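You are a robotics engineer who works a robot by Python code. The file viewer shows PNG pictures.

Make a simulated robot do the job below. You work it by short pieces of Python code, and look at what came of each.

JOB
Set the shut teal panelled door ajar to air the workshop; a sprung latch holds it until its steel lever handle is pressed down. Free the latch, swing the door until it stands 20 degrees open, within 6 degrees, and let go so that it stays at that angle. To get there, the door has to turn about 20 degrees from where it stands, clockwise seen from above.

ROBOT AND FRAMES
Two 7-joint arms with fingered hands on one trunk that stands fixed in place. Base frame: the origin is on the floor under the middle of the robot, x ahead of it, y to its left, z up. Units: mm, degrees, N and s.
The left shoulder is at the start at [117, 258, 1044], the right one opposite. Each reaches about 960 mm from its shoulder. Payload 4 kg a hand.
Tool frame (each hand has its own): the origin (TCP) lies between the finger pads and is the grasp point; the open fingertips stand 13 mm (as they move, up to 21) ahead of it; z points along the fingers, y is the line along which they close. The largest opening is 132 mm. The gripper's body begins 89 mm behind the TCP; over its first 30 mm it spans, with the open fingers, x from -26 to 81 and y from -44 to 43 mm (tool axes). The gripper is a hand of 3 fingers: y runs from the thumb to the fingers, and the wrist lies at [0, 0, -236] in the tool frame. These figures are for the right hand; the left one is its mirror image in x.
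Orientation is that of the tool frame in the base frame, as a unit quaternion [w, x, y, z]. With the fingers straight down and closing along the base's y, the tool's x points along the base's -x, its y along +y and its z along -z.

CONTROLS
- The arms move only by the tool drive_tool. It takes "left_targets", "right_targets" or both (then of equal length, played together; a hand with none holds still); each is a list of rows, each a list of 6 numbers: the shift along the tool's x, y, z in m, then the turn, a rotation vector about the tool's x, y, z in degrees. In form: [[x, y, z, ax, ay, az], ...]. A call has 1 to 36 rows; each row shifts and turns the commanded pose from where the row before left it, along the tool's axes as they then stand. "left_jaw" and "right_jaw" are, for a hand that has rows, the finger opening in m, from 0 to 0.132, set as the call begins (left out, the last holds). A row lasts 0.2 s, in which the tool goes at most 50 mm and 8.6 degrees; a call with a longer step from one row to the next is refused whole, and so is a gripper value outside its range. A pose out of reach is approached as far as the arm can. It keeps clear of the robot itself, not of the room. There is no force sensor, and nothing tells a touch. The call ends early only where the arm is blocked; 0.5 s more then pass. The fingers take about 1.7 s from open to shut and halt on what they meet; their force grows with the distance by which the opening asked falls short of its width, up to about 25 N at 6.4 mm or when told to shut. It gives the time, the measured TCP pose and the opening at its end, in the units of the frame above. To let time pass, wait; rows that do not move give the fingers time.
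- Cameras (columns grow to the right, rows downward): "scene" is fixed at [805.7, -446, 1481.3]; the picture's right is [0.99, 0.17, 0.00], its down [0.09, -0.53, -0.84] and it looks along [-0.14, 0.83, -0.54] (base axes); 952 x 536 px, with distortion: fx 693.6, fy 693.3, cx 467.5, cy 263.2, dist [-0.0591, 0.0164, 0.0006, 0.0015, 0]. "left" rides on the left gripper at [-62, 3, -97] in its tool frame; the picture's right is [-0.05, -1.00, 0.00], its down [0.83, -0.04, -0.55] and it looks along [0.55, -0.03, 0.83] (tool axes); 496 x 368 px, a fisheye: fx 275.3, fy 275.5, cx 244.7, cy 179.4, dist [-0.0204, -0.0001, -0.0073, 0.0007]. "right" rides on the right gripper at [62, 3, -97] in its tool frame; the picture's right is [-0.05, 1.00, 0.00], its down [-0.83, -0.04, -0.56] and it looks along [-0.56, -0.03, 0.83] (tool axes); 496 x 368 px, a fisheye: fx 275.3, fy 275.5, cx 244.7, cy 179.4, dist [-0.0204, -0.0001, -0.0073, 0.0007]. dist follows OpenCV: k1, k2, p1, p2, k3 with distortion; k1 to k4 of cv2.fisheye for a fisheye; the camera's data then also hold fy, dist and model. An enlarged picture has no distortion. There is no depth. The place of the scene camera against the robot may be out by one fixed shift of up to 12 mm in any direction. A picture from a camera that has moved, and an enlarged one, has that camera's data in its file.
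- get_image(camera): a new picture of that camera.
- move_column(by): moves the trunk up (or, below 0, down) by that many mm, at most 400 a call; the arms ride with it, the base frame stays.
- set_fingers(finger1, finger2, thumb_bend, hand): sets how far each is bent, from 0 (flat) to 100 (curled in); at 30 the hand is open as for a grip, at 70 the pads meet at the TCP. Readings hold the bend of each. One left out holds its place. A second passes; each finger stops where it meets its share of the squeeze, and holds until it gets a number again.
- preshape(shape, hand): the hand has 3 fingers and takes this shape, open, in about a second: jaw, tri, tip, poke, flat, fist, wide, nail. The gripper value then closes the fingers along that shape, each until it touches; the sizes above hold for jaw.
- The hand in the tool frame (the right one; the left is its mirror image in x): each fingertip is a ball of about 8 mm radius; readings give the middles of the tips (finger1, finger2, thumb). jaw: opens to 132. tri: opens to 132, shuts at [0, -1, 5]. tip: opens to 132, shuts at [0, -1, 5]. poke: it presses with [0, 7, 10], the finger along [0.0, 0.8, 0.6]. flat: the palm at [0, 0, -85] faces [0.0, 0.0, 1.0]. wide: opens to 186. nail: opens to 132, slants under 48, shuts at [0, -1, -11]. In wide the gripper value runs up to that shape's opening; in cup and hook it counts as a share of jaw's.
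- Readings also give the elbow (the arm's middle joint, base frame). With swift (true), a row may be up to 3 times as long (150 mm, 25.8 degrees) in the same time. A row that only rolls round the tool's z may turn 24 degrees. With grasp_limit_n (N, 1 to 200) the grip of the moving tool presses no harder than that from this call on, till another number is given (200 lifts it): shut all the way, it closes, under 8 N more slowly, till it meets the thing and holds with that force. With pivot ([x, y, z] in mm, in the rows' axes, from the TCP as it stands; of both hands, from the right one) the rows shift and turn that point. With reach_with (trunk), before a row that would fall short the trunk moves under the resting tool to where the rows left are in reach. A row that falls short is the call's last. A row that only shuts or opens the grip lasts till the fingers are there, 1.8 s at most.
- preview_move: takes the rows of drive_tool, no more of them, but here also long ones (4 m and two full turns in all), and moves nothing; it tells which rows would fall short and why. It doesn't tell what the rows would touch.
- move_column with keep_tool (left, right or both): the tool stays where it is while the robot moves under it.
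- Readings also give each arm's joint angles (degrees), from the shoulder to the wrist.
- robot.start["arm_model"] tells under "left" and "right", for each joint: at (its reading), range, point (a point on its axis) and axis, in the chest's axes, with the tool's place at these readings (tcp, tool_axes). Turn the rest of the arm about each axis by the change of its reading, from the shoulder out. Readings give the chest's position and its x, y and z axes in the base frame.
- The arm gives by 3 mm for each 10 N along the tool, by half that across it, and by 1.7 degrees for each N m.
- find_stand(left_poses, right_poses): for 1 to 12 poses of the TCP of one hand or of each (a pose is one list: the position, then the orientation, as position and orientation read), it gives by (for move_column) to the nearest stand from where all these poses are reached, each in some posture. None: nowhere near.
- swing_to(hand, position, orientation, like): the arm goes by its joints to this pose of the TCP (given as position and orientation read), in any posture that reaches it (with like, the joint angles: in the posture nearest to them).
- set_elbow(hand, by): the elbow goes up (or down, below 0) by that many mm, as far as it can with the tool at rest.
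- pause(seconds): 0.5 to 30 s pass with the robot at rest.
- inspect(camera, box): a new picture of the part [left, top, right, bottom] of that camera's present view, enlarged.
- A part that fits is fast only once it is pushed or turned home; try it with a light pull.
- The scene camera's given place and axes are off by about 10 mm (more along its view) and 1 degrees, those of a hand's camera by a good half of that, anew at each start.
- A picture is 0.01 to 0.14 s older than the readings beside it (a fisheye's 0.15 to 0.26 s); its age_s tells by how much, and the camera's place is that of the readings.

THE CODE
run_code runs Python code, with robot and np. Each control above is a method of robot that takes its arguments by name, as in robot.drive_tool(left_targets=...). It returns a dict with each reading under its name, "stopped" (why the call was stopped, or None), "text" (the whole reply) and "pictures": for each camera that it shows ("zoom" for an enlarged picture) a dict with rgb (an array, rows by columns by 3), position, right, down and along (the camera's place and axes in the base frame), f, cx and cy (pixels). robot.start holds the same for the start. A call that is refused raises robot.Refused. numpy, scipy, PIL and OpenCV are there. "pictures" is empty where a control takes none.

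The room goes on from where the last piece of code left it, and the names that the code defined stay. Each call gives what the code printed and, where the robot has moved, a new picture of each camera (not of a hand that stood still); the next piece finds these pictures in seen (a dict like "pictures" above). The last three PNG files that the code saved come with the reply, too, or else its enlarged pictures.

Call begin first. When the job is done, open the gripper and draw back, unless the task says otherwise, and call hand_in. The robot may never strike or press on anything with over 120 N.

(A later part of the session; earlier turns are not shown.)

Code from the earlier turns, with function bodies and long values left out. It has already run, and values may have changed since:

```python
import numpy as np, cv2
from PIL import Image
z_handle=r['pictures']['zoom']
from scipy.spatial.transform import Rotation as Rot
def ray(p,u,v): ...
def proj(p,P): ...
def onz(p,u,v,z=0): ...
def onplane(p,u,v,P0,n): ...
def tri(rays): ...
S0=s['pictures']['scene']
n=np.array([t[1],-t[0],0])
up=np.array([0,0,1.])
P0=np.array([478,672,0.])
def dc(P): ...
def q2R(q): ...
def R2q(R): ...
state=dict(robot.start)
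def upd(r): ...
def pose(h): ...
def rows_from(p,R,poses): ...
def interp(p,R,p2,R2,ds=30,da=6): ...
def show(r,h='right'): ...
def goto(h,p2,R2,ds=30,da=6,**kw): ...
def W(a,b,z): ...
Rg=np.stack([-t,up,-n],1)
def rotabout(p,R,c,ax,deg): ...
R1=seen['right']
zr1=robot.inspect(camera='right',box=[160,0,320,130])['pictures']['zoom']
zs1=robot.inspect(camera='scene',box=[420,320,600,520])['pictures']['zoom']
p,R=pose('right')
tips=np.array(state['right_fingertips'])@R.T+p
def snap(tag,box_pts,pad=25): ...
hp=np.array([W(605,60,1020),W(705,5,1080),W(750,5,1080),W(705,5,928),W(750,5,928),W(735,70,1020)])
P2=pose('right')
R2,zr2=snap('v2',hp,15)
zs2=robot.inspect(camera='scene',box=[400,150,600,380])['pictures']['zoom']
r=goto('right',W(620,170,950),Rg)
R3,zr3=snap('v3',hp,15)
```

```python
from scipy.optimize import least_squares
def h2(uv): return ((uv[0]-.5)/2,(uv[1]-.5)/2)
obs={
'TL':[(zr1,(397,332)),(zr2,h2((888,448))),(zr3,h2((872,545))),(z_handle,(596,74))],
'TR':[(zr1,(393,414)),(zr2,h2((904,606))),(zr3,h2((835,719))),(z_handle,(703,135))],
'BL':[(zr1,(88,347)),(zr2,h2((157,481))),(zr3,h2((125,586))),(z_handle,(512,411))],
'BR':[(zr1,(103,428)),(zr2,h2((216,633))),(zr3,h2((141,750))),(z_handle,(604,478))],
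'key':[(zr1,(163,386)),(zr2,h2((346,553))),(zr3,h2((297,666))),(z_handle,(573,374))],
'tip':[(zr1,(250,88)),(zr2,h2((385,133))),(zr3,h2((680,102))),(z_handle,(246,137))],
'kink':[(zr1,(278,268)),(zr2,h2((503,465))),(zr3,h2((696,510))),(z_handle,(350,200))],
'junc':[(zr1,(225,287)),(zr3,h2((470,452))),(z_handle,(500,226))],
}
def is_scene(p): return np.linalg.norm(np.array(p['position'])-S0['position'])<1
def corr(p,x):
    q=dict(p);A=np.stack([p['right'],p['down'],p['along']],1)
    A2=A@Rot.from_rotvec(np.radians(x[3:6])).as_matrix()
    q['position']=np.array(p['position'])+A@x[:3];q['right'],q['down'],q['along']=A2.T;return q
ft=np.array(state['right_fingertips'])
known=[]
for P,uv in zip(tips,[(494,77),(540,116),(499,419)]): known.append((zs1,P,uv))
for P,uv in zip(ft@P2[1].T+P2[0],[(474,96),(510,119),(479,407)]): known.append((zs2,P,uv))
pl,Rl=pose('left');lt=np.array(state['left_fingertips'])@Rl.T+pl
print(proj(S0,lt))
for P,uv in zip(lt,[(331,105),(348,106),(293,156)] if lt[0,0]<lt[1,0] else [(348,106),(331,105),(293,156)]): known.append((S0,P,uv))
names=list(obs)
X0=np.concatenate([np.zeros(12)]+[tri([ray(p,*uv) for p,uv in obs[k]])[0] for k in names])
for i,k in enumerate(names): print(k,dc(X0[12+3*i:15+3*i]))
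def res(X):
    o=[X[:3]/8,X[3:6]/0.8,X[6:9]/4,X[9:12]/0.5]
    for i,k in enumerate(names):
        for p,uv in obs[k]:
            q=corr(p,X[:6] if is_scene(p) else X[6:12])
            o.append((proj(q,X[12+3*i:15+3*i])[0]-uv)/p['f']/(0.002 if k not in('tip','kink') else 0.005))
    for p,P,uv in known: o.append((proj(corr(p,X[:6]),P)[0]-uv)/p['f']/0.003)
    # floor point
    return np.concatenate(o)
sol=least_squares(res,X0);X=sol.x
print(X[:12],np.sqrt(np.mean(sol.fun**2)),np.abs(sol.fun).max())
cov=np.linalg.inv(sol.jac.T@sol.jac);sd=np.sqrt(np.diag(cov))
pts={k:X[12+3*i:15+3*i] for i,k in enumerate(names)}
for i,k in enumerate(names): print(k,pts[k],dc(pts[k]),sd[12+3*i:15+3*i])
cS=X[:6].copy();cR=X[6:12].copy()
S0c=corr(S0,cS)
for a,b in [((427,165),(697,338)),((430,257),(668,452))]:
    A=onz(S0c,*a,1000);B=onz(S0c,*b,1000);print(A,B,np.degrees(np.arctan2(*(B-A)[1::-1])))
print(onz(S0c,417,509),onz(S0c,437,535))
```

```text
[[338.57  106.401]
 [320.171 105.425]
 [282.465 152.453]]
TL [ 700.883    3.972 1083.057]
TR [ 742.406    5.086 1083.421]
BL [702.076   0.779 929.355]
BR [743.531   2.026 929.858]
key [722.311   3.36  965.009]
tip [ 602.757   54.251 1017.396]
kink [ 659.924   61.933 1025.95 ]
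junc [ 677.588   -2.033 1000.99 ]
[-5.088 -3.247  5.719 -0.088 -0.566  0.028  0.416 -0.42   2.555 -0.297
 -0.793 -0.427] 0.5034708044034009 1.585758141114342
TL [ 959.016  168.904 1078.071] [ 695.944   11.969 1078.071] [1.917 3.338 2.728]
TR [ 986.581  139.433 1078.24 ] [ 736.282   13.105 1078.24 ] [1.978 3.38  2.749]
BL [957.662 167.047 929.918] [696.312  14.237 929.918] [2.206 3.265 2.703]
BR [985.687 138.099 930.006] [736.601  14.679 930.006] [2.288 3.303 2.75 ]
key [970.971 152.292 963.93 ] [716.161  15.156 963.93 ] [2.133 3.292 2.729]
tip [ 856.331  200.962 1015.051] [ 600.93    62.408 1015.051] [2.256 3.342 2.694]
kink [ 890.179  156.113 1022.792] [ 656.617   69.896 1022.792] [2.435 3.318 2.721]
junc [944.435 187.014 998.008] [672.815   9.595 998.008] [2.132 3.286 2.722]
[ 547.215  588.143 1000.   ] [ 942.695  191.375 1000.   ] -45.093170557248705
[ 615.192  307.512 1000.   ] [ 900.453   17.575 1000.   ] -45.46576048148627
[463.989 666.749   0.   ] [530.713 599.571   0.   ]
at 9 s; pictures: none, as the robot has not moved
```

```python
for uv in [(388,93),(390,143),(409,428),(411,456)]:
    for b in (10,18):
        P=onplane(S0c,*uv,P0+b*n,n);print(uv,P,dc(P))
r=goto('right',W(640,150,1021),Rg,right_jaw=0.012)
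r=upd(robot.drive_tool(right_targets=[[0]*6]*3));show(r)
z=robot.inspect(camera='scene',box=[500,270,780,450])['pictures']['zoom']
```

```text
(388, 93) [ 462.315  673.633 1090.468] [ -12.193   10.    1090.468]
(388, 93) [ 467.277  657.246 1096.213] [   2.945   18.    1096.213]
(390, 143) [458.79  677.195 996.629] [-17.205  10.    996.629]
(390, 143) [ 463.803  660.756 1003.753] [  -1.994   18.    1003.753]
(409, 428) [454.55  681.48  276.323] [-23.233  10.    276.323]
(409, 428) [459.626 664.977 294.043] [ -7.933  18.    294.043]
(411, 456) [454.131 681.904 179.606] [-23.829  10.    179.606]
(411, 456) [459.213 665.395 198.749] [ -8.52   18.    198.749]
t 9.9 stopped None
   position [823.3, 112.3, 1021.3]
   orientation [0.272, 0.272, 0.653, 0.653]
   finger_gap 88.4
   bend [46.0, 46.0, 40.0]
   fingertips [[13.0, 47.2, 5.8], [-12.6, 47.6, 6.3], [0.3, -55.0, 5.0]]
   joint angles [83.0, 18.1, -66.7, 87.5, 8.5, -20.5, 53.6]
   elbow [418.6, -337.6, 909.0]
t 11.1 stopped None
   position [823.2, 112.2, 1020.9]
   orientation [0.273, 0.273, 0.653, 0.652]
   finger_gap 18.7
   bend [66.0, 66.0, 63.0]
   fingertips [[12.4, 15.1, 5.3], [-12.4, 15.1, 5.3], [-0.2, -21.8, 4.1]]
   joint angles [82.9, 18.1, -66.7, 87.5, 8.4, -20.5, 53.6]
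   elbow [420.9, -334.4, 905.2]
at 11 s; pictures: scene, right, 022_zoom.png
```

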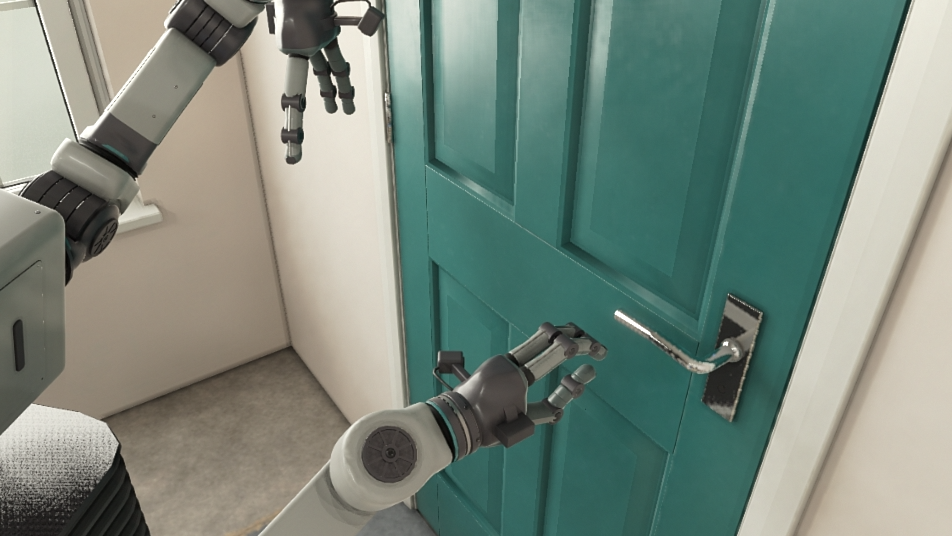

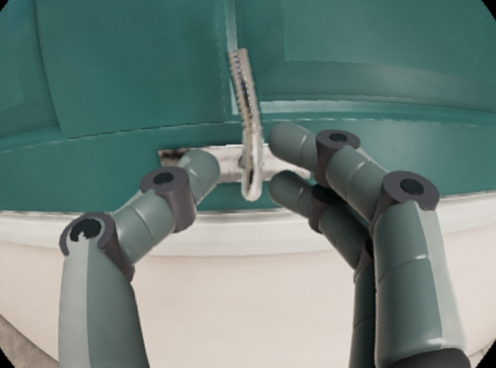

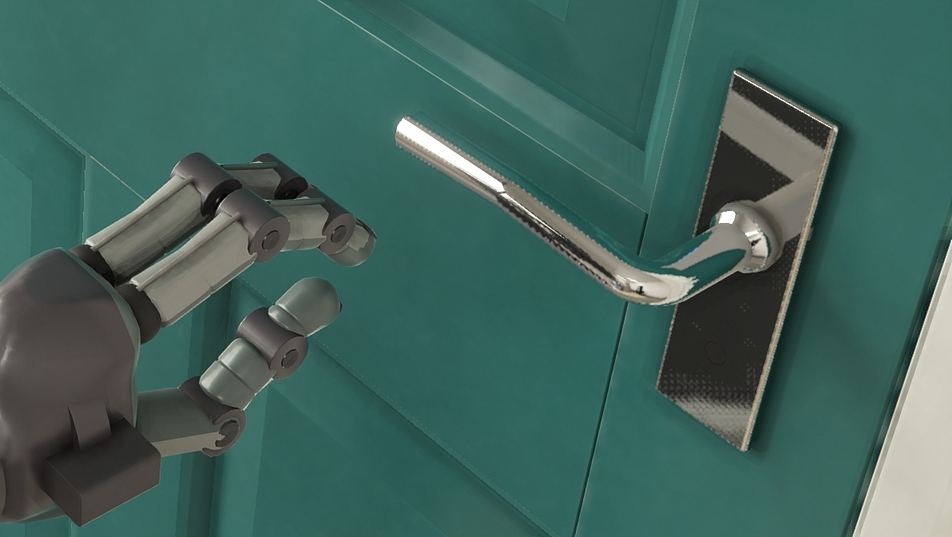

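```python
Rg2=Rg@Rot.from_euler('z',-7,degrees=True).as_matrix()
r=upd(robot.drive_tool(right_targets=[[0]*6]*5,right_jaw=0.07));show(r)
r=goto('right',W(638,110,1020),Rg2,ds=15)
r=goto('right',W(638,61,1020),Rg2,ds=10)
print(dc(pose('right')[0]))
z=robot.inspect(camera='scene',box=[540,250,790,430])['pictures']['zoom']
zr=robot.inspect(camera='right',box=[130,20,370,260])['pictures']['zoom']
```

```text
t 13.2 stopped None
   position [823.2, 112.2, 1021.0]
   orientation [0.273, 0.273, 0.653, 0.652]
   finger_gap 69.5
   bend [49.0, 49.0, 49.0]
   fingertips [[11.9, 43.2, 5.7], [-11.2, 42.7, 4.2], [-0.3, -44.2, 3.3]]
   joint angles [82.9, 18.1, -66.7, 87.5, 8.4, -20.5, 53.6]
   elbow [420.9, -334.4, 905.2]
t 14.2 stopped None
   position [847.5, 141.8, 1020.1]
   orientation [0.311, 0.232, 0.669, 0.634]
   finger_gap 69.5
   bend [49.0, 49.0, 49.0]
   fingertips [[11.9, 43.2, 5.7], [-11.2, 42.7, 4.2], [-0.3, -44.2, 3.3]]
   joint angles [86.3, 12.4, -69.1, 77.8, 6.9, -17.0, 49.2]
   elbow [433.4, -302.5, 923.6]
t 15.5 stopped None
   position [883.5, 175.1, 1018.6]
   orientation [0.311, 0.232, 0.669, 0.635]
   finger_gap 69.5
   bend [49.0, 49.0, 49.0]
   fingertips [[11.9, 43.2, 5.7], [-11.2, 42.7, 4.2], [-0.3, -44.2, 3.3]]
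   joint angles [89.6, 3.8, -69.7, 63.2, 9.2, -11.7, 46.9]
   elbow [439.5, -250.6, 938.4]
[ 638.423   61.288 1018.6  ]
at 16 s; pictures: scene, right, 027_zoom.png, 028_zoom.png
```

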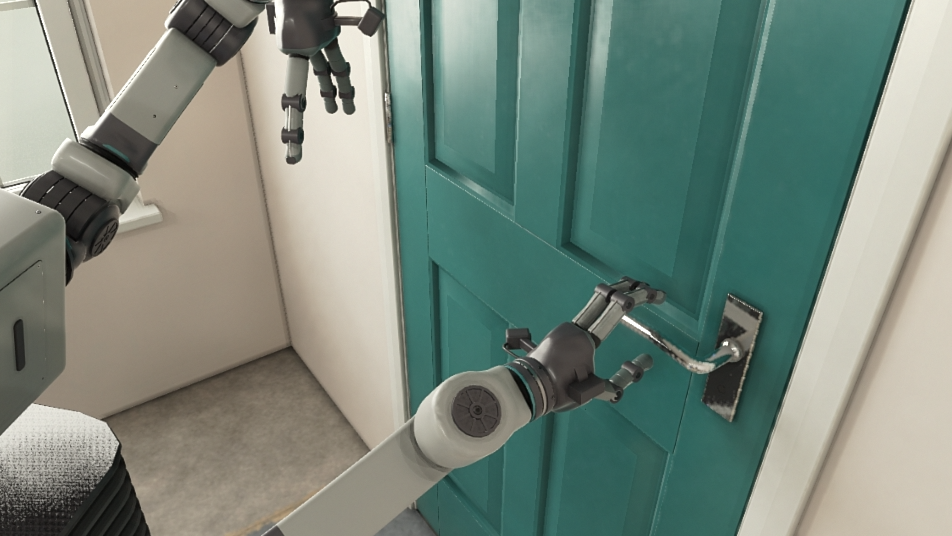

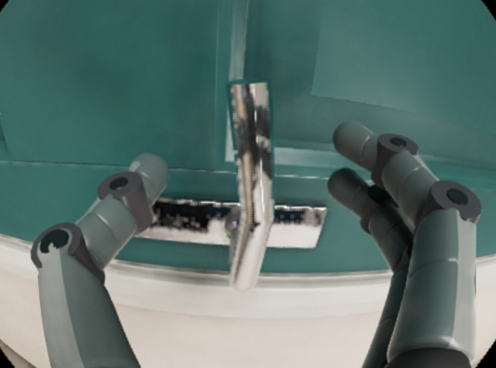

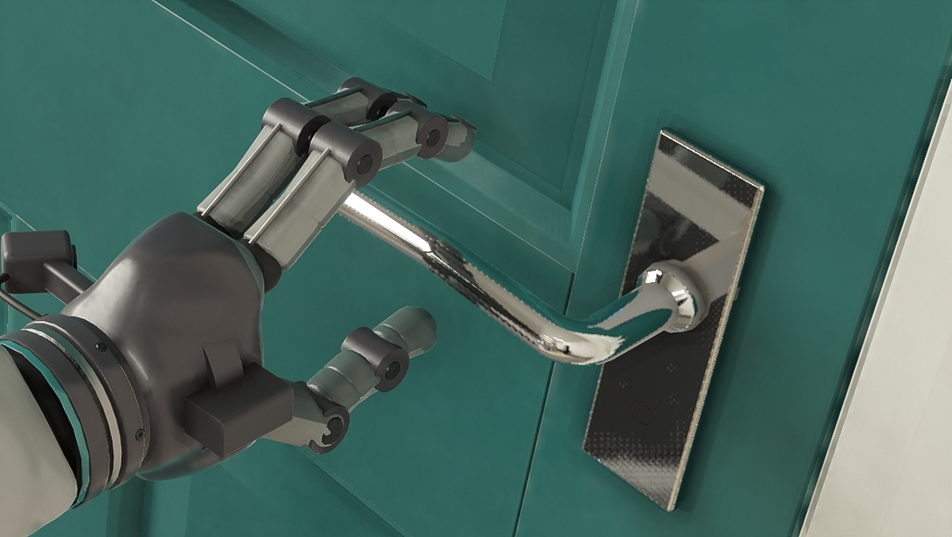

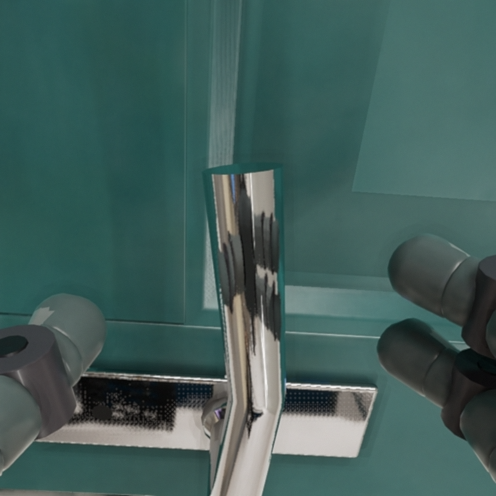

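```python
zr4=zr;zs4=z;P4=pose('right');ft4=np.array(state['right_fingertips'])@P4[1].T+P4[0]
print(proj(corr(zr4,cR),[pts['tip'],pts['kink'],pts['TL'],pts['TR']]),proj(corr(zr4,cR),ft4),proj(corr(zs4,cS),ft4))
obs['tip'].append((zr4,(244,170)));obs['kink'].append((zr4,(256,410)));obs['TL'].append((zr4,(378,386)));obs['TR'].append((zr4,(359,457)))
known.append((zs4,ft4[1],(454,140)));known.append((zs4,ft4[2],(413,330)))
knownR=[(zr4,P,uv) for P,uv in zip(ft4,[(424,269),(408,350),(70,328)])]
def res2(X):
    o=[res(X)]
    for p,P,uv in knownR: o.append((proj(corr(p,X[6:12]),P)[0]-uv)/p['f']/0.01)
    return np.concatenate(o)
sol=least_squares(res2,X);X=sol.x
print(X[:12],np.sqrt(np.mean(sol.fun**2)),np.abs(sol.fun).max())
pts={k:X[12+3*i:15+3*i] for i,k in enumerate(names)}
for i,k in enumerate(names): print(k,dc(pts[k]),P4[1].T@(pts[k]-P4[0]))
cS=X[:6].copy();cR=X[6:12].copy();S0c=corr(S0,cS)
for a,b in [((427,165),(697,338)),((430,257),(668,452))]:
    A=onz(S0c,*a,1000);B=onz(S0c,*b,1000);print(A,B,np.degrees(np.arctan2(*(B-A)[1::-1])))
print(onz(S0c,417,509),onz(S0c,437,535))
for uv in [(388,93),(390,143),(409,428),(411,456)]:
    for b in (10,18):
        P=onplane(S0c,*uv,P0+b*n,n);print(uv,P,dc(P))
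```

```text
[[236.286 171.694]
 [250.998 409.224]
 [375.774 391.762]
 [355.447 460.964]] [[419.869 267.375]
 [404.581 350.41 ]
 [ 67.645 329.382]] [[404.71  111.508]
 [451.111 137.686]
 [415.495 328.289]]
[-5.755 -3.161  5.894 -0.062 -0.517 -0.133 -1.592  0.305  2.321  0.046
 -0.428 -0.46 ] 0.6175179914385024 2.0956068741414517
TL [ 694.711   10.067 1078.506] [-63.22   52.699  51.055]
TR [ 735.129   11.623 1079.005] [-103.398   48.288   49.443]
BL [695.73   12.71  929.797] [-46.187 -95.038  48.625]
BR [736.083  13.022 930.061] [-86.273 -99.672  48.256]
key [715.481  13.76  963.989] [-69.938 -63.496  47.499]
tip [ 600.339   62.614 1014.926] [38.25   0.972 -1.268]
kink [ 655.752   70.732 1022.613] [-17.673   1.869  -9.474]
junc [671.785   8.656 997.963] [-30.694 -24.466  52.615]
[ 546.972  588.61  1000.   ] [ 943.065  192.993 1000.   ] -44.96553426651231
[ 615.216  307.851 1000.   ] [ 900.831   18.603 1000.   ] -45.36211013449952
[466.459 667.821   0.   ] [533.213 600.78    0.   ]
(388, 93) [ 461.633  674.322 1090.213] [ -13.163   10.    1090.213]
(388, 93) [ 466.59   657.94  1095.953] [   1.969   18.    1095.953]
(390, 143) [458.507 677.482 996.529] [-17.608  10.    996.529]
(390, 143) [ 463.51   661.053 1003.646] [  -2.411   18.    1003.646]
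(409, 428) [457.379 678.621 280.234] [-19.211  10.    280.234]
(409, 428) [462.399 662.175 297.879] [ -3.99   18.    297.879]
(411, 456) [457.378 678.622 184.427] [-19.213  10.    184.427]
(411, 456) [462.398 662.177 203.48 ] [ -3.992  18.    203.48 ]
at 16 s; pictures: none, as the robot has not moved
```

```python
r=upd(robot.drive_tool(right_targets=[[0,0.001,0,0,0,0]]+[[0]*6]*8,right_jaw=0.0));show(r)
print(dc(pose('right')[0]))
z=robot.inspect(camera='scene',box=[540,250,790,430])['pictures']['zoom']
```

```text
t 19.9 stopped None
   position [887.2, 178.5, 1017.9]
   orientation [0.311, 0.233, 0.67, 0.633]
   finger_gap 5.8
   bend [70.0, 71.0, 69.0]
   fingertips [[12.4, 8.5, 3.7], [-11.8, 7.3, 3.6], [0.1, -7.3, 2.5]]
   joint angles [89.9, 3.2, -69.8, 62.3, 9.4, -11.6, 46.9]
   elbow [442.6, -246.0, 943.8]
[ 638.609   56.266 1017.9  ]
at 20 s; pictures: scene, right, 031_zoom.png
```

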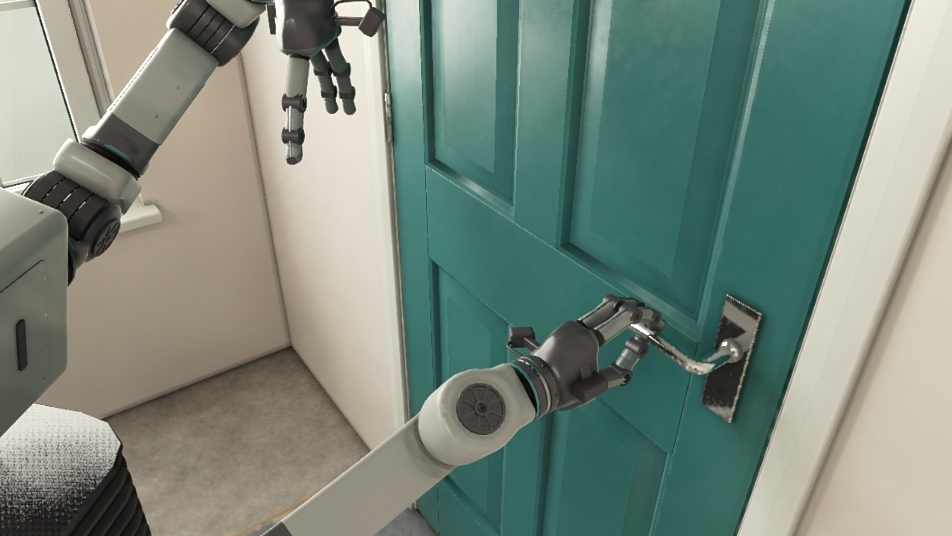

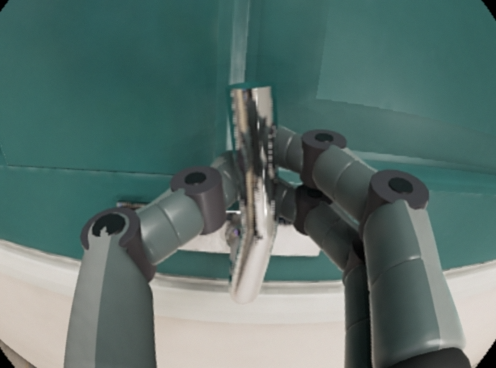

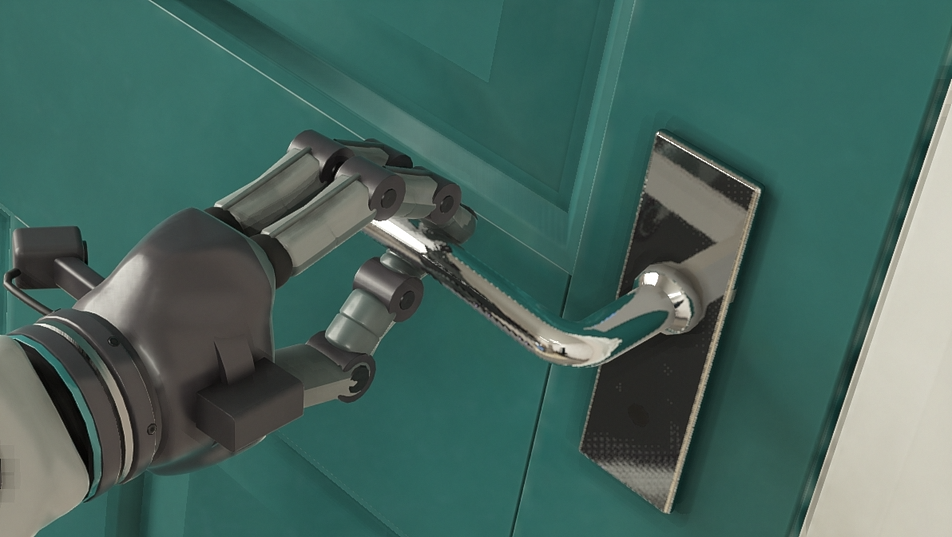

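```python
r=upd(robot.drive_tool(right_targets=[[0,0,0.004,0,0,0],[0]*6]));show(r)
print(dc(pose('right')[0]))
G=pose('right')
piv=W(715.5,0,1022.5); H=W(-4,17,0)
def hand_at(lev,door,G_=None):
    g=rotabout(*(G_ or G),piv,-n,-lev)
    return rotabout(*g,H,up,-door)
cur=[0,0]
def path(lev,door,step=2.5,dstep=0.7,**kw):
    N=int(max(1,np.ceil(abs(lev-cur[0])/step),np.ceil(abs(door-cur[1])/dstep)))
    ps=[hand_at(cur[0]+(lev-cur[0])*i/N,cur[1]+(door-cur[1])*i/N) for i in range(1,N+1)]
    rows=rows_from(*hand_at(*cur),ps)
    r=upd(robot.drive_tool(right_targets=rows,**kw));show(r)
    cur[:]=[lev,door]
    p,R=pose('right');pc,Rc=ps[-1]
    print('   err tool mm',Rc.T@(p-pc),'deg',Rot.from_matrix(Rc.T@R).as_rotvec(degrees=True),'dc',dc(p))
    return r
path(10,0);path(20,0)
z=robot.inspect(camera='scene',box=[540,270,790,450])['pictures']['zoom']
```

```text
t 20.7 stopped None
   position [889.3, 180.7, 1018.9]
   orientation [0.31, 0.234, 0.669, 0.633]
   finger_gap 3.9
   bend [71.0, 72.0, 71.0]
   fingertips [[12.3, 7.3, 4.5], [-12.4, 4.8, 3.0], [-0.4, -6.2, 1.1]]
   joint angles [90.1, 2.5, -69.8, 61.2, 9.6, -11.2, 46.7]
   elbow [442.0, -244.2, 944.8]
[ 638.522   53.226 1018.9  ]
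t 21.8 stopped None
   position [888.8, 180.0, 1007.2]
   orientation [0.365, 0.176, 0.686, 0.604]
   finger_gap 2.3
   bend [71.0, 72.0, 72.0]
   fingertips [[12.3, 7.3, 4.5], [-12.4, 4.8, 3.0], [0.5, -4.3, 0.5]]
   joint angles [89.3, 2.4, -70.4, 59.6, 4.1, -9.5, 42.1]
   elbow [443.2, -242.3, 940.7]
   err tool mm [ 1.111  2.016 -0.86 ] deg [-0.062 -0.133  0.059] dc [ 638.668   54.074 1007.2  ]
t 22.9 stopped None
   position [892.6, 177.3, 994.5]
   orientation [0.416, 0.115, 0.698, 0.572]
   finger_gap 2.0
   bend [71.0, 72.0, 73.0]
   fingertips [[12.3, 7.3, 4.5], [-12.0, 3.9, 3.4], [0.5, -4.3, 0.5]]
   joint angles [88.6, 2.3, -70.8, 57.6, -1.2, -7.1, 37.0]
   elbow [439.4, -239.4, 932.9]
   err tool mm [ 0.242  2.039 -0.058] deg [-0.276 -0.036  0.142] dc [643.26   53.272 994.5  ]
at 23 s; pictures: scene, right, 036_zoom.png
```

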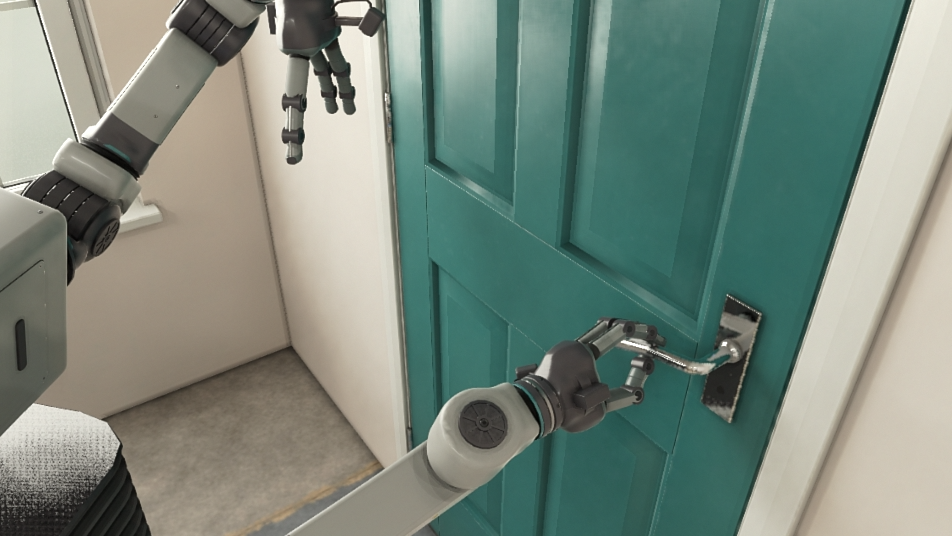

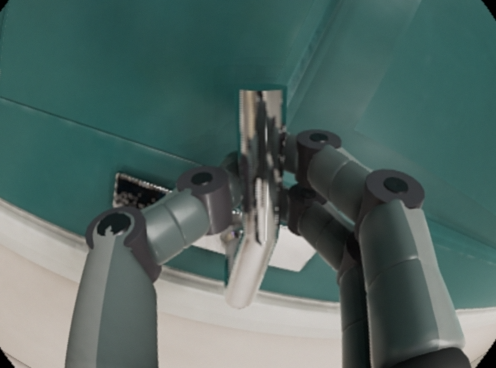

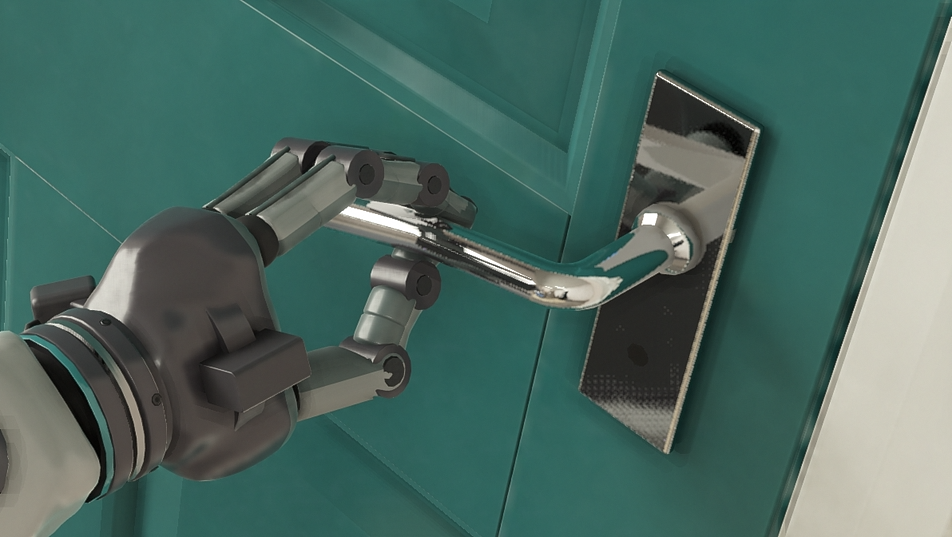

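```python
def err():
    p,R=pose('right');pc,Rc=hand_at(*cur);return Rc.T@(p-pc)
for a in (26,32,37,42):
    path(a,0)
    if err()[1]>4.5: break
z=robot.inspect(camera='scene',box=[540,270,790,450])['pictures']['zoom']
```

```text
t 23.9 stopped None
   position [895.2, 174.6, 988.4]
   orientation [0.448, 0.078, 0.702, 0.549]
   finger_gap 1.5
   bend [71.0, 72.0, 73.0]
   fingertips [[12.3, 7.3, 4.5], [-12.0, 3.9, 3.4], [0.0, -2.3, 1.6]]
   joint angles [87.7, 1.8, -70.1, 55.9, -4.9, -5.5, 33.6]
   elbow [438.8, -235.5, 929.8]
   err tool mm [-0.819  2.899 -0.113] deg [-0.339 -0.282 -0.061] dc [647.008  53.323 988.4  ]
t 24.9 stopped None
   position [894.6, 166.8, 980.7]
   orientation [0.475, 0.043, 0.706, 0.524]
   finger_gap 0.0
   bend [73.0, 73.0, 75.0]
   fingertips [[12.1, 3.8, 3.8], [-12.2, 3.0, 2.9], [0.7, -1.0, -0.5]]
   joint angles [87.1, 2.6, -70.4, 55.4, -7.9, -4.4, 30.5]
   elbow [437.2, -243.1, 925.5]
   err tool mm [-1.288  1.557 -6.018] deg [-0.083 -0.258  0.108] dc [652.13   59.236 980.7  ]
t 25.8 stopped None
   position [897.6, 165.5, 974.8]
   orientation [0.497, 0.011, 0.709, 0.5]
   finger_gap 0.0
   bend [73.0, 73.0, 74.0]
   fingertips [[12.1, 3.8, 3.8], [-12.2, 3.0, 2.9], [0.0, 0.2, -0.1]]
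   joint angles [87.2, 2.4, -70.6, 54.1, -10.3, -3.4, 27.9]
   elbow [441.2, -242.7, 927.0]
   err tool mm [-0.303  1.766 -4.802] deg [ 0.205 -0.038 -0.124] dc [655.164  58.018 974.8  ]
t 26.8 stopped None
   position [900.5, 162.7, 967.8]
   orientation [0.519, -0.02, 0.708, 0.479]
   finger_gap 0.0
   bend [73.0, 73.0, 74.0]
   fingertips [[12.1, 3.8, 3.8], [-11.7, 2.6, 2.9], [0.0, 0.2, -0.1]]
   joint angles [86.4, 2.0, -69.5, 52.4, -13.2, -1.8, 24.4]
   elbow [434.7, -238.0, 924.3]
   err tool mm [ 1.379  0.769 -4.705] deg [ 0.069 -0.092 -0.099] dc [659.194  57.926 967.8  ]
at 27 s; pictures: scene, right, 042_zoom.png
```

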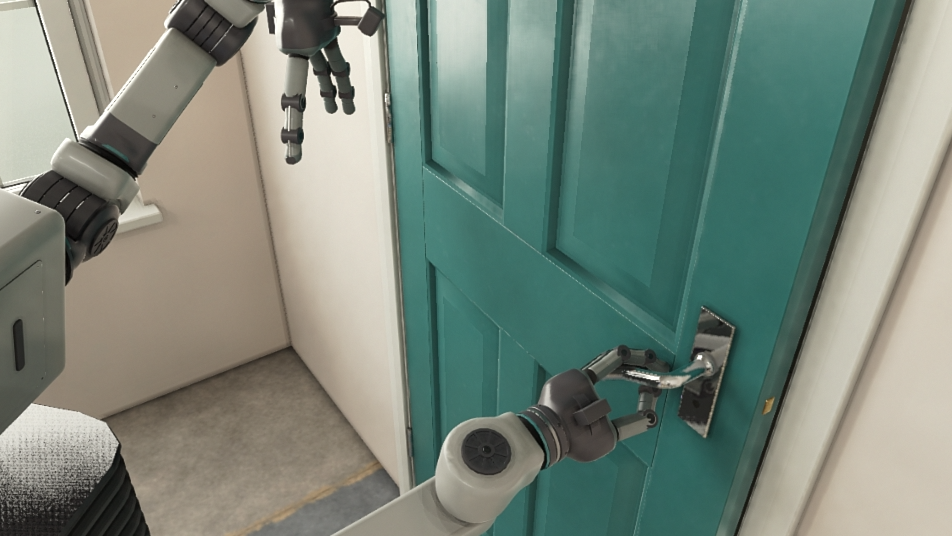

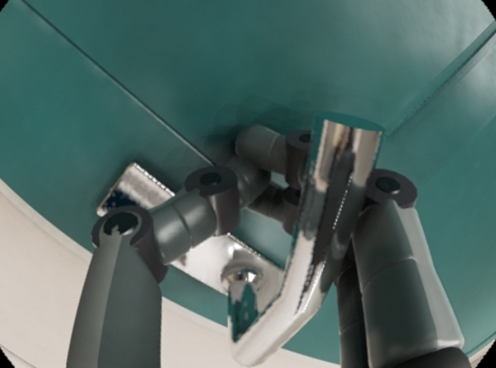

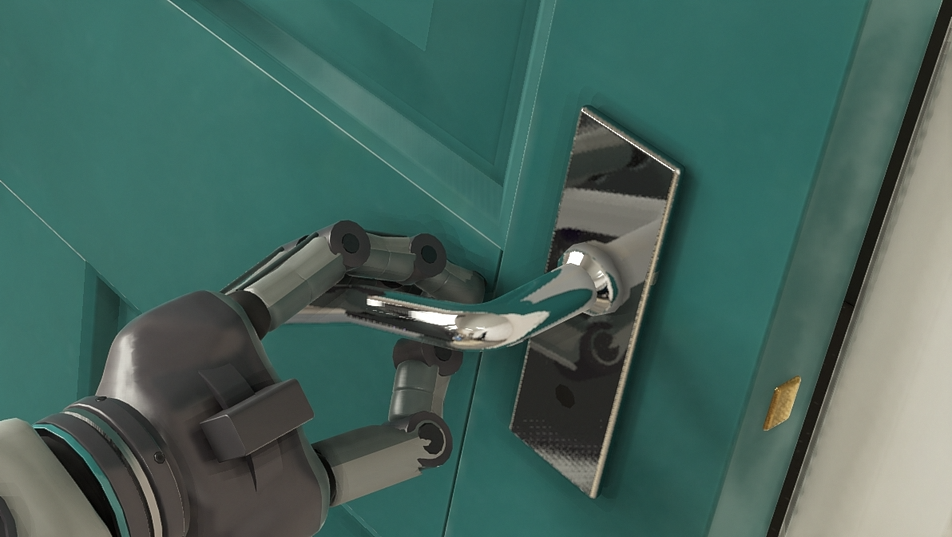

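```python
path(38,2,dstep=0.4)
path(34,4,dstep=0.4)
path(15,4)
z=robot.inspect(camera='scene',box=[500,280,790,480])['pictures']['zoom']
```

```text
t 28.2 stopped None
   position [880.3, 150.7, 971.6]
   orientation [0.511, 0.016, 0.707, 0.489]
   finger_gap 0.0
   bend [73.0, 73.0, 74.0]
   fingertips [[12.1, 3.8, 3.8], [-11.7, 2.6, 2.9], [0.0, 0.2, -0.1]]
   joint angles [84.4, 6.6, -69.7, 62.8, -12.4, -8.9, 27.4]
   elbow [430.2, -269.1, 911.6]
   err tool mm [ 1.689  0.71  -4.518] deg [-0.148 -0.155 -0.15 ] dc [653.515  80.725 971.6  ]
t 29.7 stopped None
   position [860.6, 138.8, 975.8]
   orientation [0.503, 0.052, 0.706, 0.496]
   finger_gap 0.0
   bend [73.0, 73.0, 74.0]
   fingertips [[12.1, 3.8, 3.8], [-11.7, 2.6, 2.9], [0.0, 0.2, -0.1]]
   joint angles [83.5, 10.8, -70.9, 71.0, -14.2, -14.9, 34.2]
   elbow [428.8, -294.8, 908.7]
   err tool mm [ 1.314  0.228 -4.175] deg [-0.026 -0.126 -0.375] dc [648.117 103.098 975.8  ]
t 31.7 stopped None
   position [854.1, 146.9, 998.5]
   orientation [0.412, 0.166, 0.687, 0.575]
   finger_gap 0.0
   bend [73.0, 73.0, 74.0]
   fingertips [[12.1, 3.8, 3.8], [-11.7, 2.6, 2.9], [0.0, 0.2, -0.1]]
   joint angles [82.9, 9.4, -67.5, 74.5, -4.4, -18.8, 41.1]
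   elbow [428.8, -283.7, 903.1]
   err tool mm [ 0.148 -0.607 -3.816] deg [-0.403  0.101 -0.225] dc [637.788 102.021 998.5  ]
at 32 s; pictures: scene, right, 047_zoom.png
```

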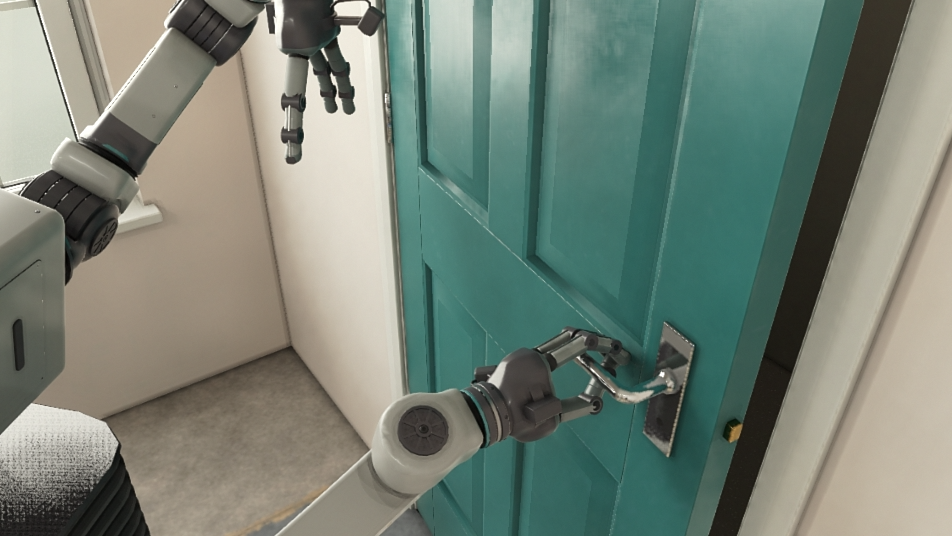

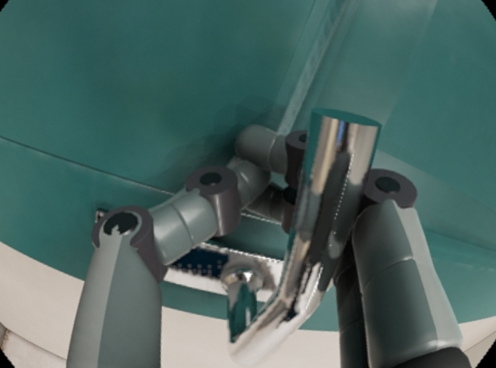

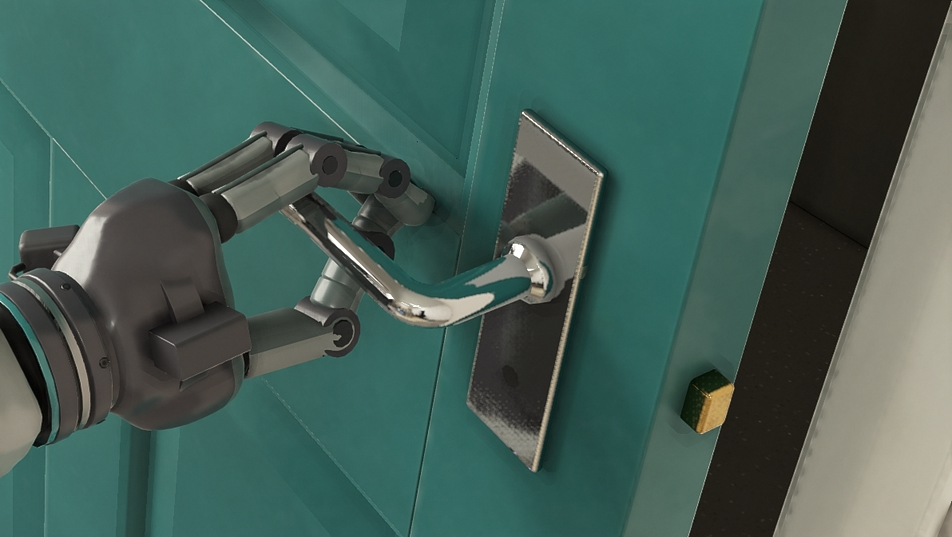

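```python
def door_angle(z,o):
    z=corr(z,cS);out={}
    for k,uv in o.items():
        P=onz(z,*uv,pts[k][2]);v=P-H;v0=pts[k]-H
        out[k]=(round(np.degrees(np.arctan2(v0[1],v0[0])-np.arctan2(v[1],v[0])),2),round(np.hypot(*v[:2])-np.hypot(*v0[:2]),1))
    return out
print(door_angle(z,{'TL':(525,111),'TR':(604,174),'BL':(468,405),'BR':(535,472)}))
pl,Rl=pose('left')
for d in [(-80,-20,-40),(-100,0,-100),(-70,-50,0)]:
    print(d,robot.preview_move(left_targets=rows_from(pl,Rl,interp(pl,Rl,pl+np.array(d),Rl,20)))['text'])
```

```text
{'TL': (np.float64(7.49), np.float64(1.1)), 'TR': (np.float64(7.39), np.float64(1.2)), 'BL': (np.float64(7.32), np.float64(-0.0)), 'BR': (np.float64(7.28), np.float64(-0.7))}
(-80, -20, -40) every row is in reach
left fingertips at the last pose, as now bent (base frame): [[430.0, 318.0, 1148.0], [406.0, 318.0, 1148.0], [419.0, 169.0, 1149.0]]
(-100, 0, -100) every row is in reach
left fingertips at the last pose, as now bent (base frame): [[410.0, 338.0, 1088.0], [386.0, 338.0, 1088.0], [399.0, 189.0, 1089.0]]
(-70, -50, 0) every row is in reach
left fingertips at the last pose, as now bent (base frame): [[440.0, 288.0, 1188.0], [416.0, 288.0, 1188.0], [429.0, 139.0, 1189.0]]
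at 32 s; pictures: scene
```

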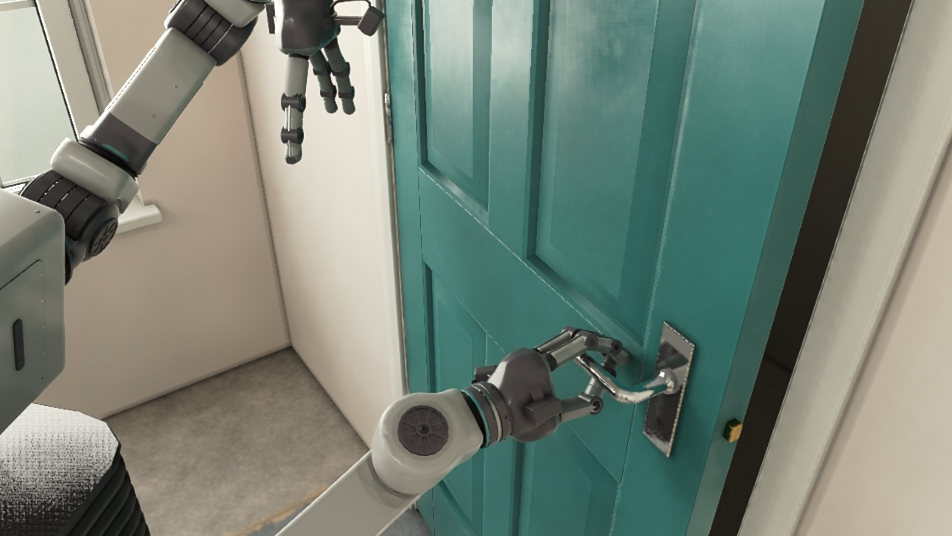

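```python
r=goto('left',pl+np.array([-70,-20,-30]),Rl,ds=12)
show(r,'right')
path(2,4)
path(2,13,dstep=0.4)
z=robot.inspect(camera='scene',box=[400,300,700,536])['pictures']['zoom']
```

```text
t 34.1 stopped None
   position [428.2, 244.4, 1163.2]
   orientation [-0.001, -0.001, 1.0, -0.001]
   finger_gap 131.8
   bend [30.0, 30.0, 30.0]
   fingertips [[-12.0, 74.0, 4.6], [11.9, 73.9, 4.6], [0.1, -75.5, 3.3]]
   joint angles [167.0, 55.1, -105.9, 100.6, -50.8, 115.1, -40.2]
   elbow [242.9, 519.5, 1227.4]
t 34.1 stopped None
   position [854.3, 146.6, 998.7]
   orientation [0.412, 0.167, 0.687, 0.575]
   finger_gap 0.0
   bend [73.0, 73.0, 74.0]
   fingertips [[12.1, 3.8, 3.8], [-11.7, 2.6, 2.9], [0.0, 0.2, -0.1]]
   joint angles [82.8, 9.3, -67.6, 74.3, -4.4, -18.7, 41.1]
   elbow [426.6, -285.4, 905.6]
t 35.7 stopped None
   position [850.8, 149.5, 1016.6]
   orientation [0.346, 0.244, 0.663, 0.617]
   finger_gap 0.0
   bend [73.0, 73.0, 74.0]
   fingertips [[12.1, 3.8, 3.8], [-11.7, 2.6, 2.9], [0.0, 0.2, -0.1]]
   joint angles [82.1, 7.9, -64.2, 76.1, 1.0, -21.4, 45.7]
   elbow [425.5, -278.0, 902.1]
   err tool mm [ 0.593  0.455 -4.628] deg [-0.368 -0.165 -0.264] dc [ 633.618  102.538 1016.6  ]
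t 40.7 stopped None
   position [765.2, 93.3, 1015.4]
   orientation [0.391, 0.297, 0.642, 0.589]
   finger_gap 0.0
   bend [73.0, 73.0, 72.0]
   fingertips [[12.3, 1.5, 3.8], [-11.7, 2.6, 2.9], [-0.3, 0.8, 0.9]]
   joint angles [70.9, 15.8, -60.5, 101.1, -10.8, -41.8, 49.8]
   elbow [391.3, -325.5, 848.4]
   err tool mm [-0.529 -0.941 -6.042] deg [-0.275 -0.064  0.062] dc [ 613.355  202.913 1015.4  ]
at 41 s; pictures: scene, right, left, 056_zoom.png
```

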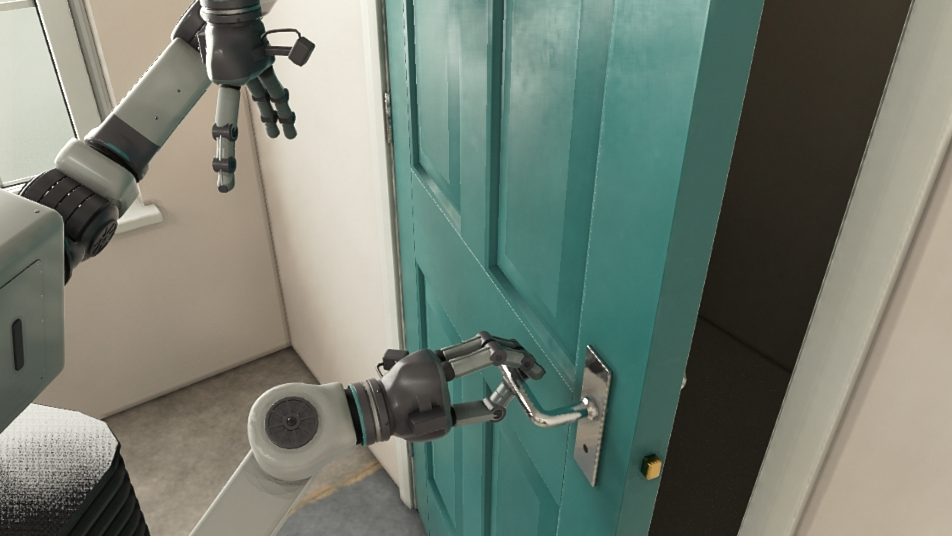

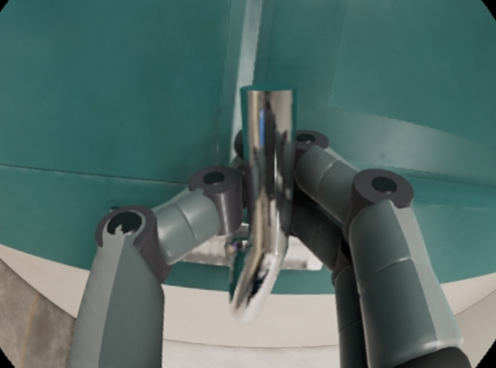

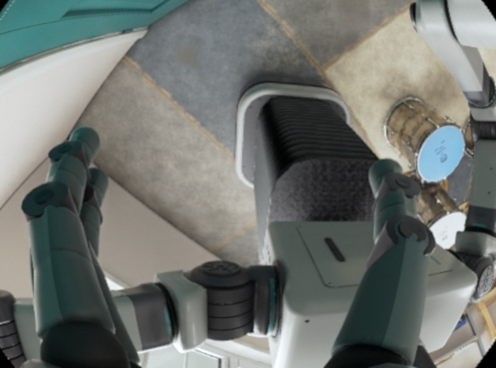

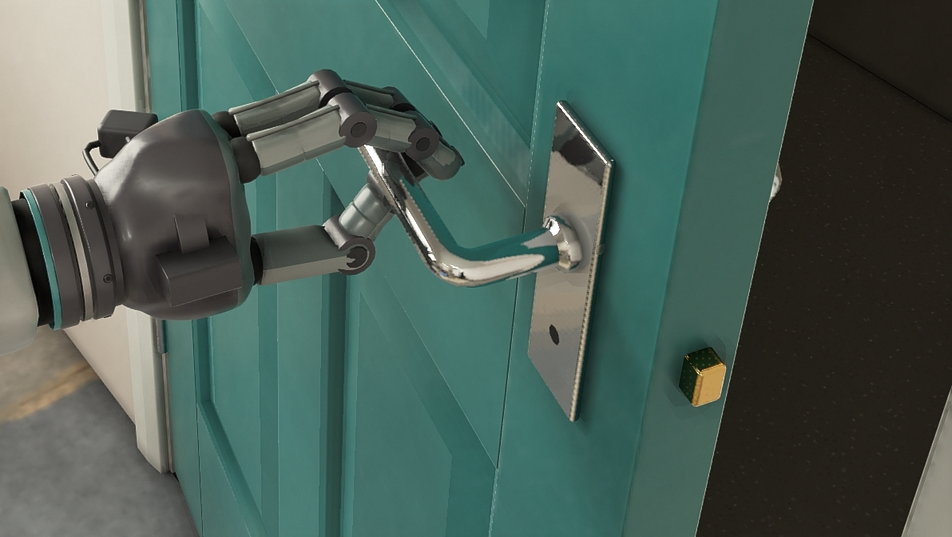

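```python
a=door_angle(z,{'TL':(559,101),'TR':(613,163),'BL':(528,355),'BR':(573,421)});print(a)
now=np.mean([v[0] for v in a.values()]);print(now)
assert 12<now<18
path(2,cur[1]+20-now,dstep=0.3)
r=upd(robot.pause(seconds=1))
z=robot.inspect(camera='scene',box=[350,300,650,536])['pictures']['zoom']
```

```text
{'TL': (np.float64(14.54), np.float64(-0.2)), 'TR': (np.float64(14.33), np.float64(0.4)), 'BL': (np.float64(14.39), np.float64(-1.1)), 'BR': (np.float64(14.3), np.float64(-1.2))}
14.39
t 45.0 stopped None
   position [709.7, 67.0, 1014.7]
   orientation [0.421, 0.325, 0.626, 0.57]
   finger_gap 0.0
   bend [73.0, 73.0, 72.0]
   fingertips [[12.4, 1.7, 2.9], [-11.7, 2.6, 2.9], [-0.3, 0.8, 0.9]]
   joint angles [65.4, 18.5, -60.9, 113.0, -17.6, -53.4, 51.0]
   elbow [365.7, -340.2, 825.4]
   err tool mm [-0.681 -1.664 -4.354] deg [-0.59   0.014 -0.199] dc [ 593.01   260.862 1014.7  ]
at 46 s; pictures: scene, right, 060_zoom.png
```

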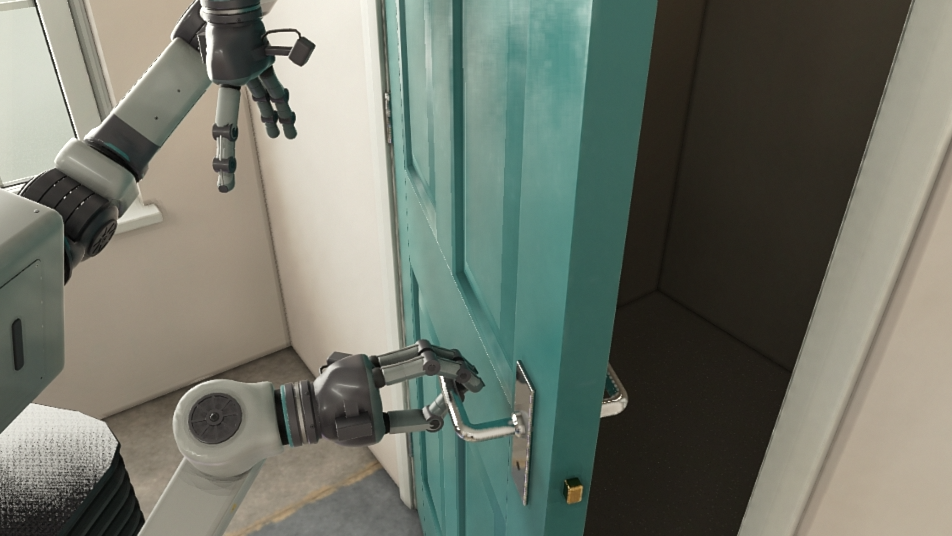

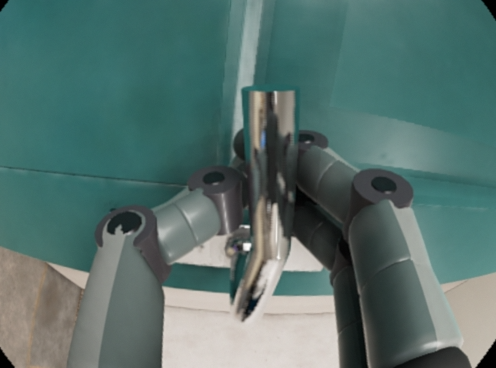

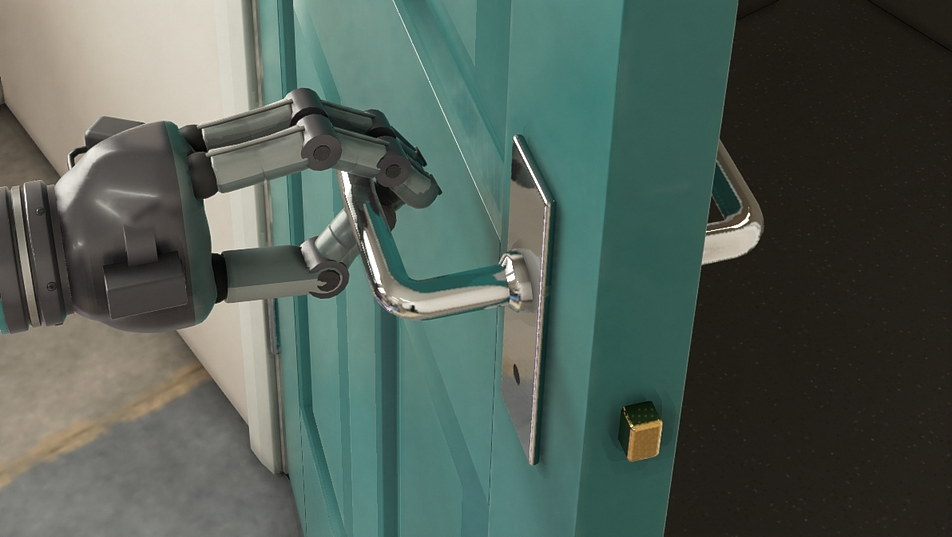

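```python
print(door_angle(z,{'TL':(516,135),'TR':(552,204),'BL':(502,392),'BR':(533,464)}))
r=upd(robot.drive_tool(right_targets=[[0,0.001,0,0,0,0]]*4+[[0]*6]*4,right_jaw=0.085));show(r)
z=robot.inspect(camera='scene',box=[350,300,650,536])['pictures']['zoom']
```

```text
{'TL': (np.float64(20.13), np.float64(-0.5)), 'TR': (np.float64(19.96), np.float64(0.3)), 'BL': (np.float64(19.99), np.float64(-1.4)), 'BR': (np.float64(19.89), np.float64(-1.6))}
t 48.5 stopped None
   position [708.2, 67.5, 1017.2]
   orientation [0.421, 0.324, 0.627, 0.57]
   finger_gap 83.2
   bend [44.0, 44.0, 45.0]
   fingertips [[12.4, 50.5, 4.5], [-11.4, 49.9, 5.2], [0.3, -51.8, 4.6]]
   joint angles [65.6, 18.4, -60.8, 113.2, -17.3, -53.8, 50.7]
   elbow [369.0, -335.1, 825.8]
at 49 s; pictures: scene, right, 063_zoom.png
```

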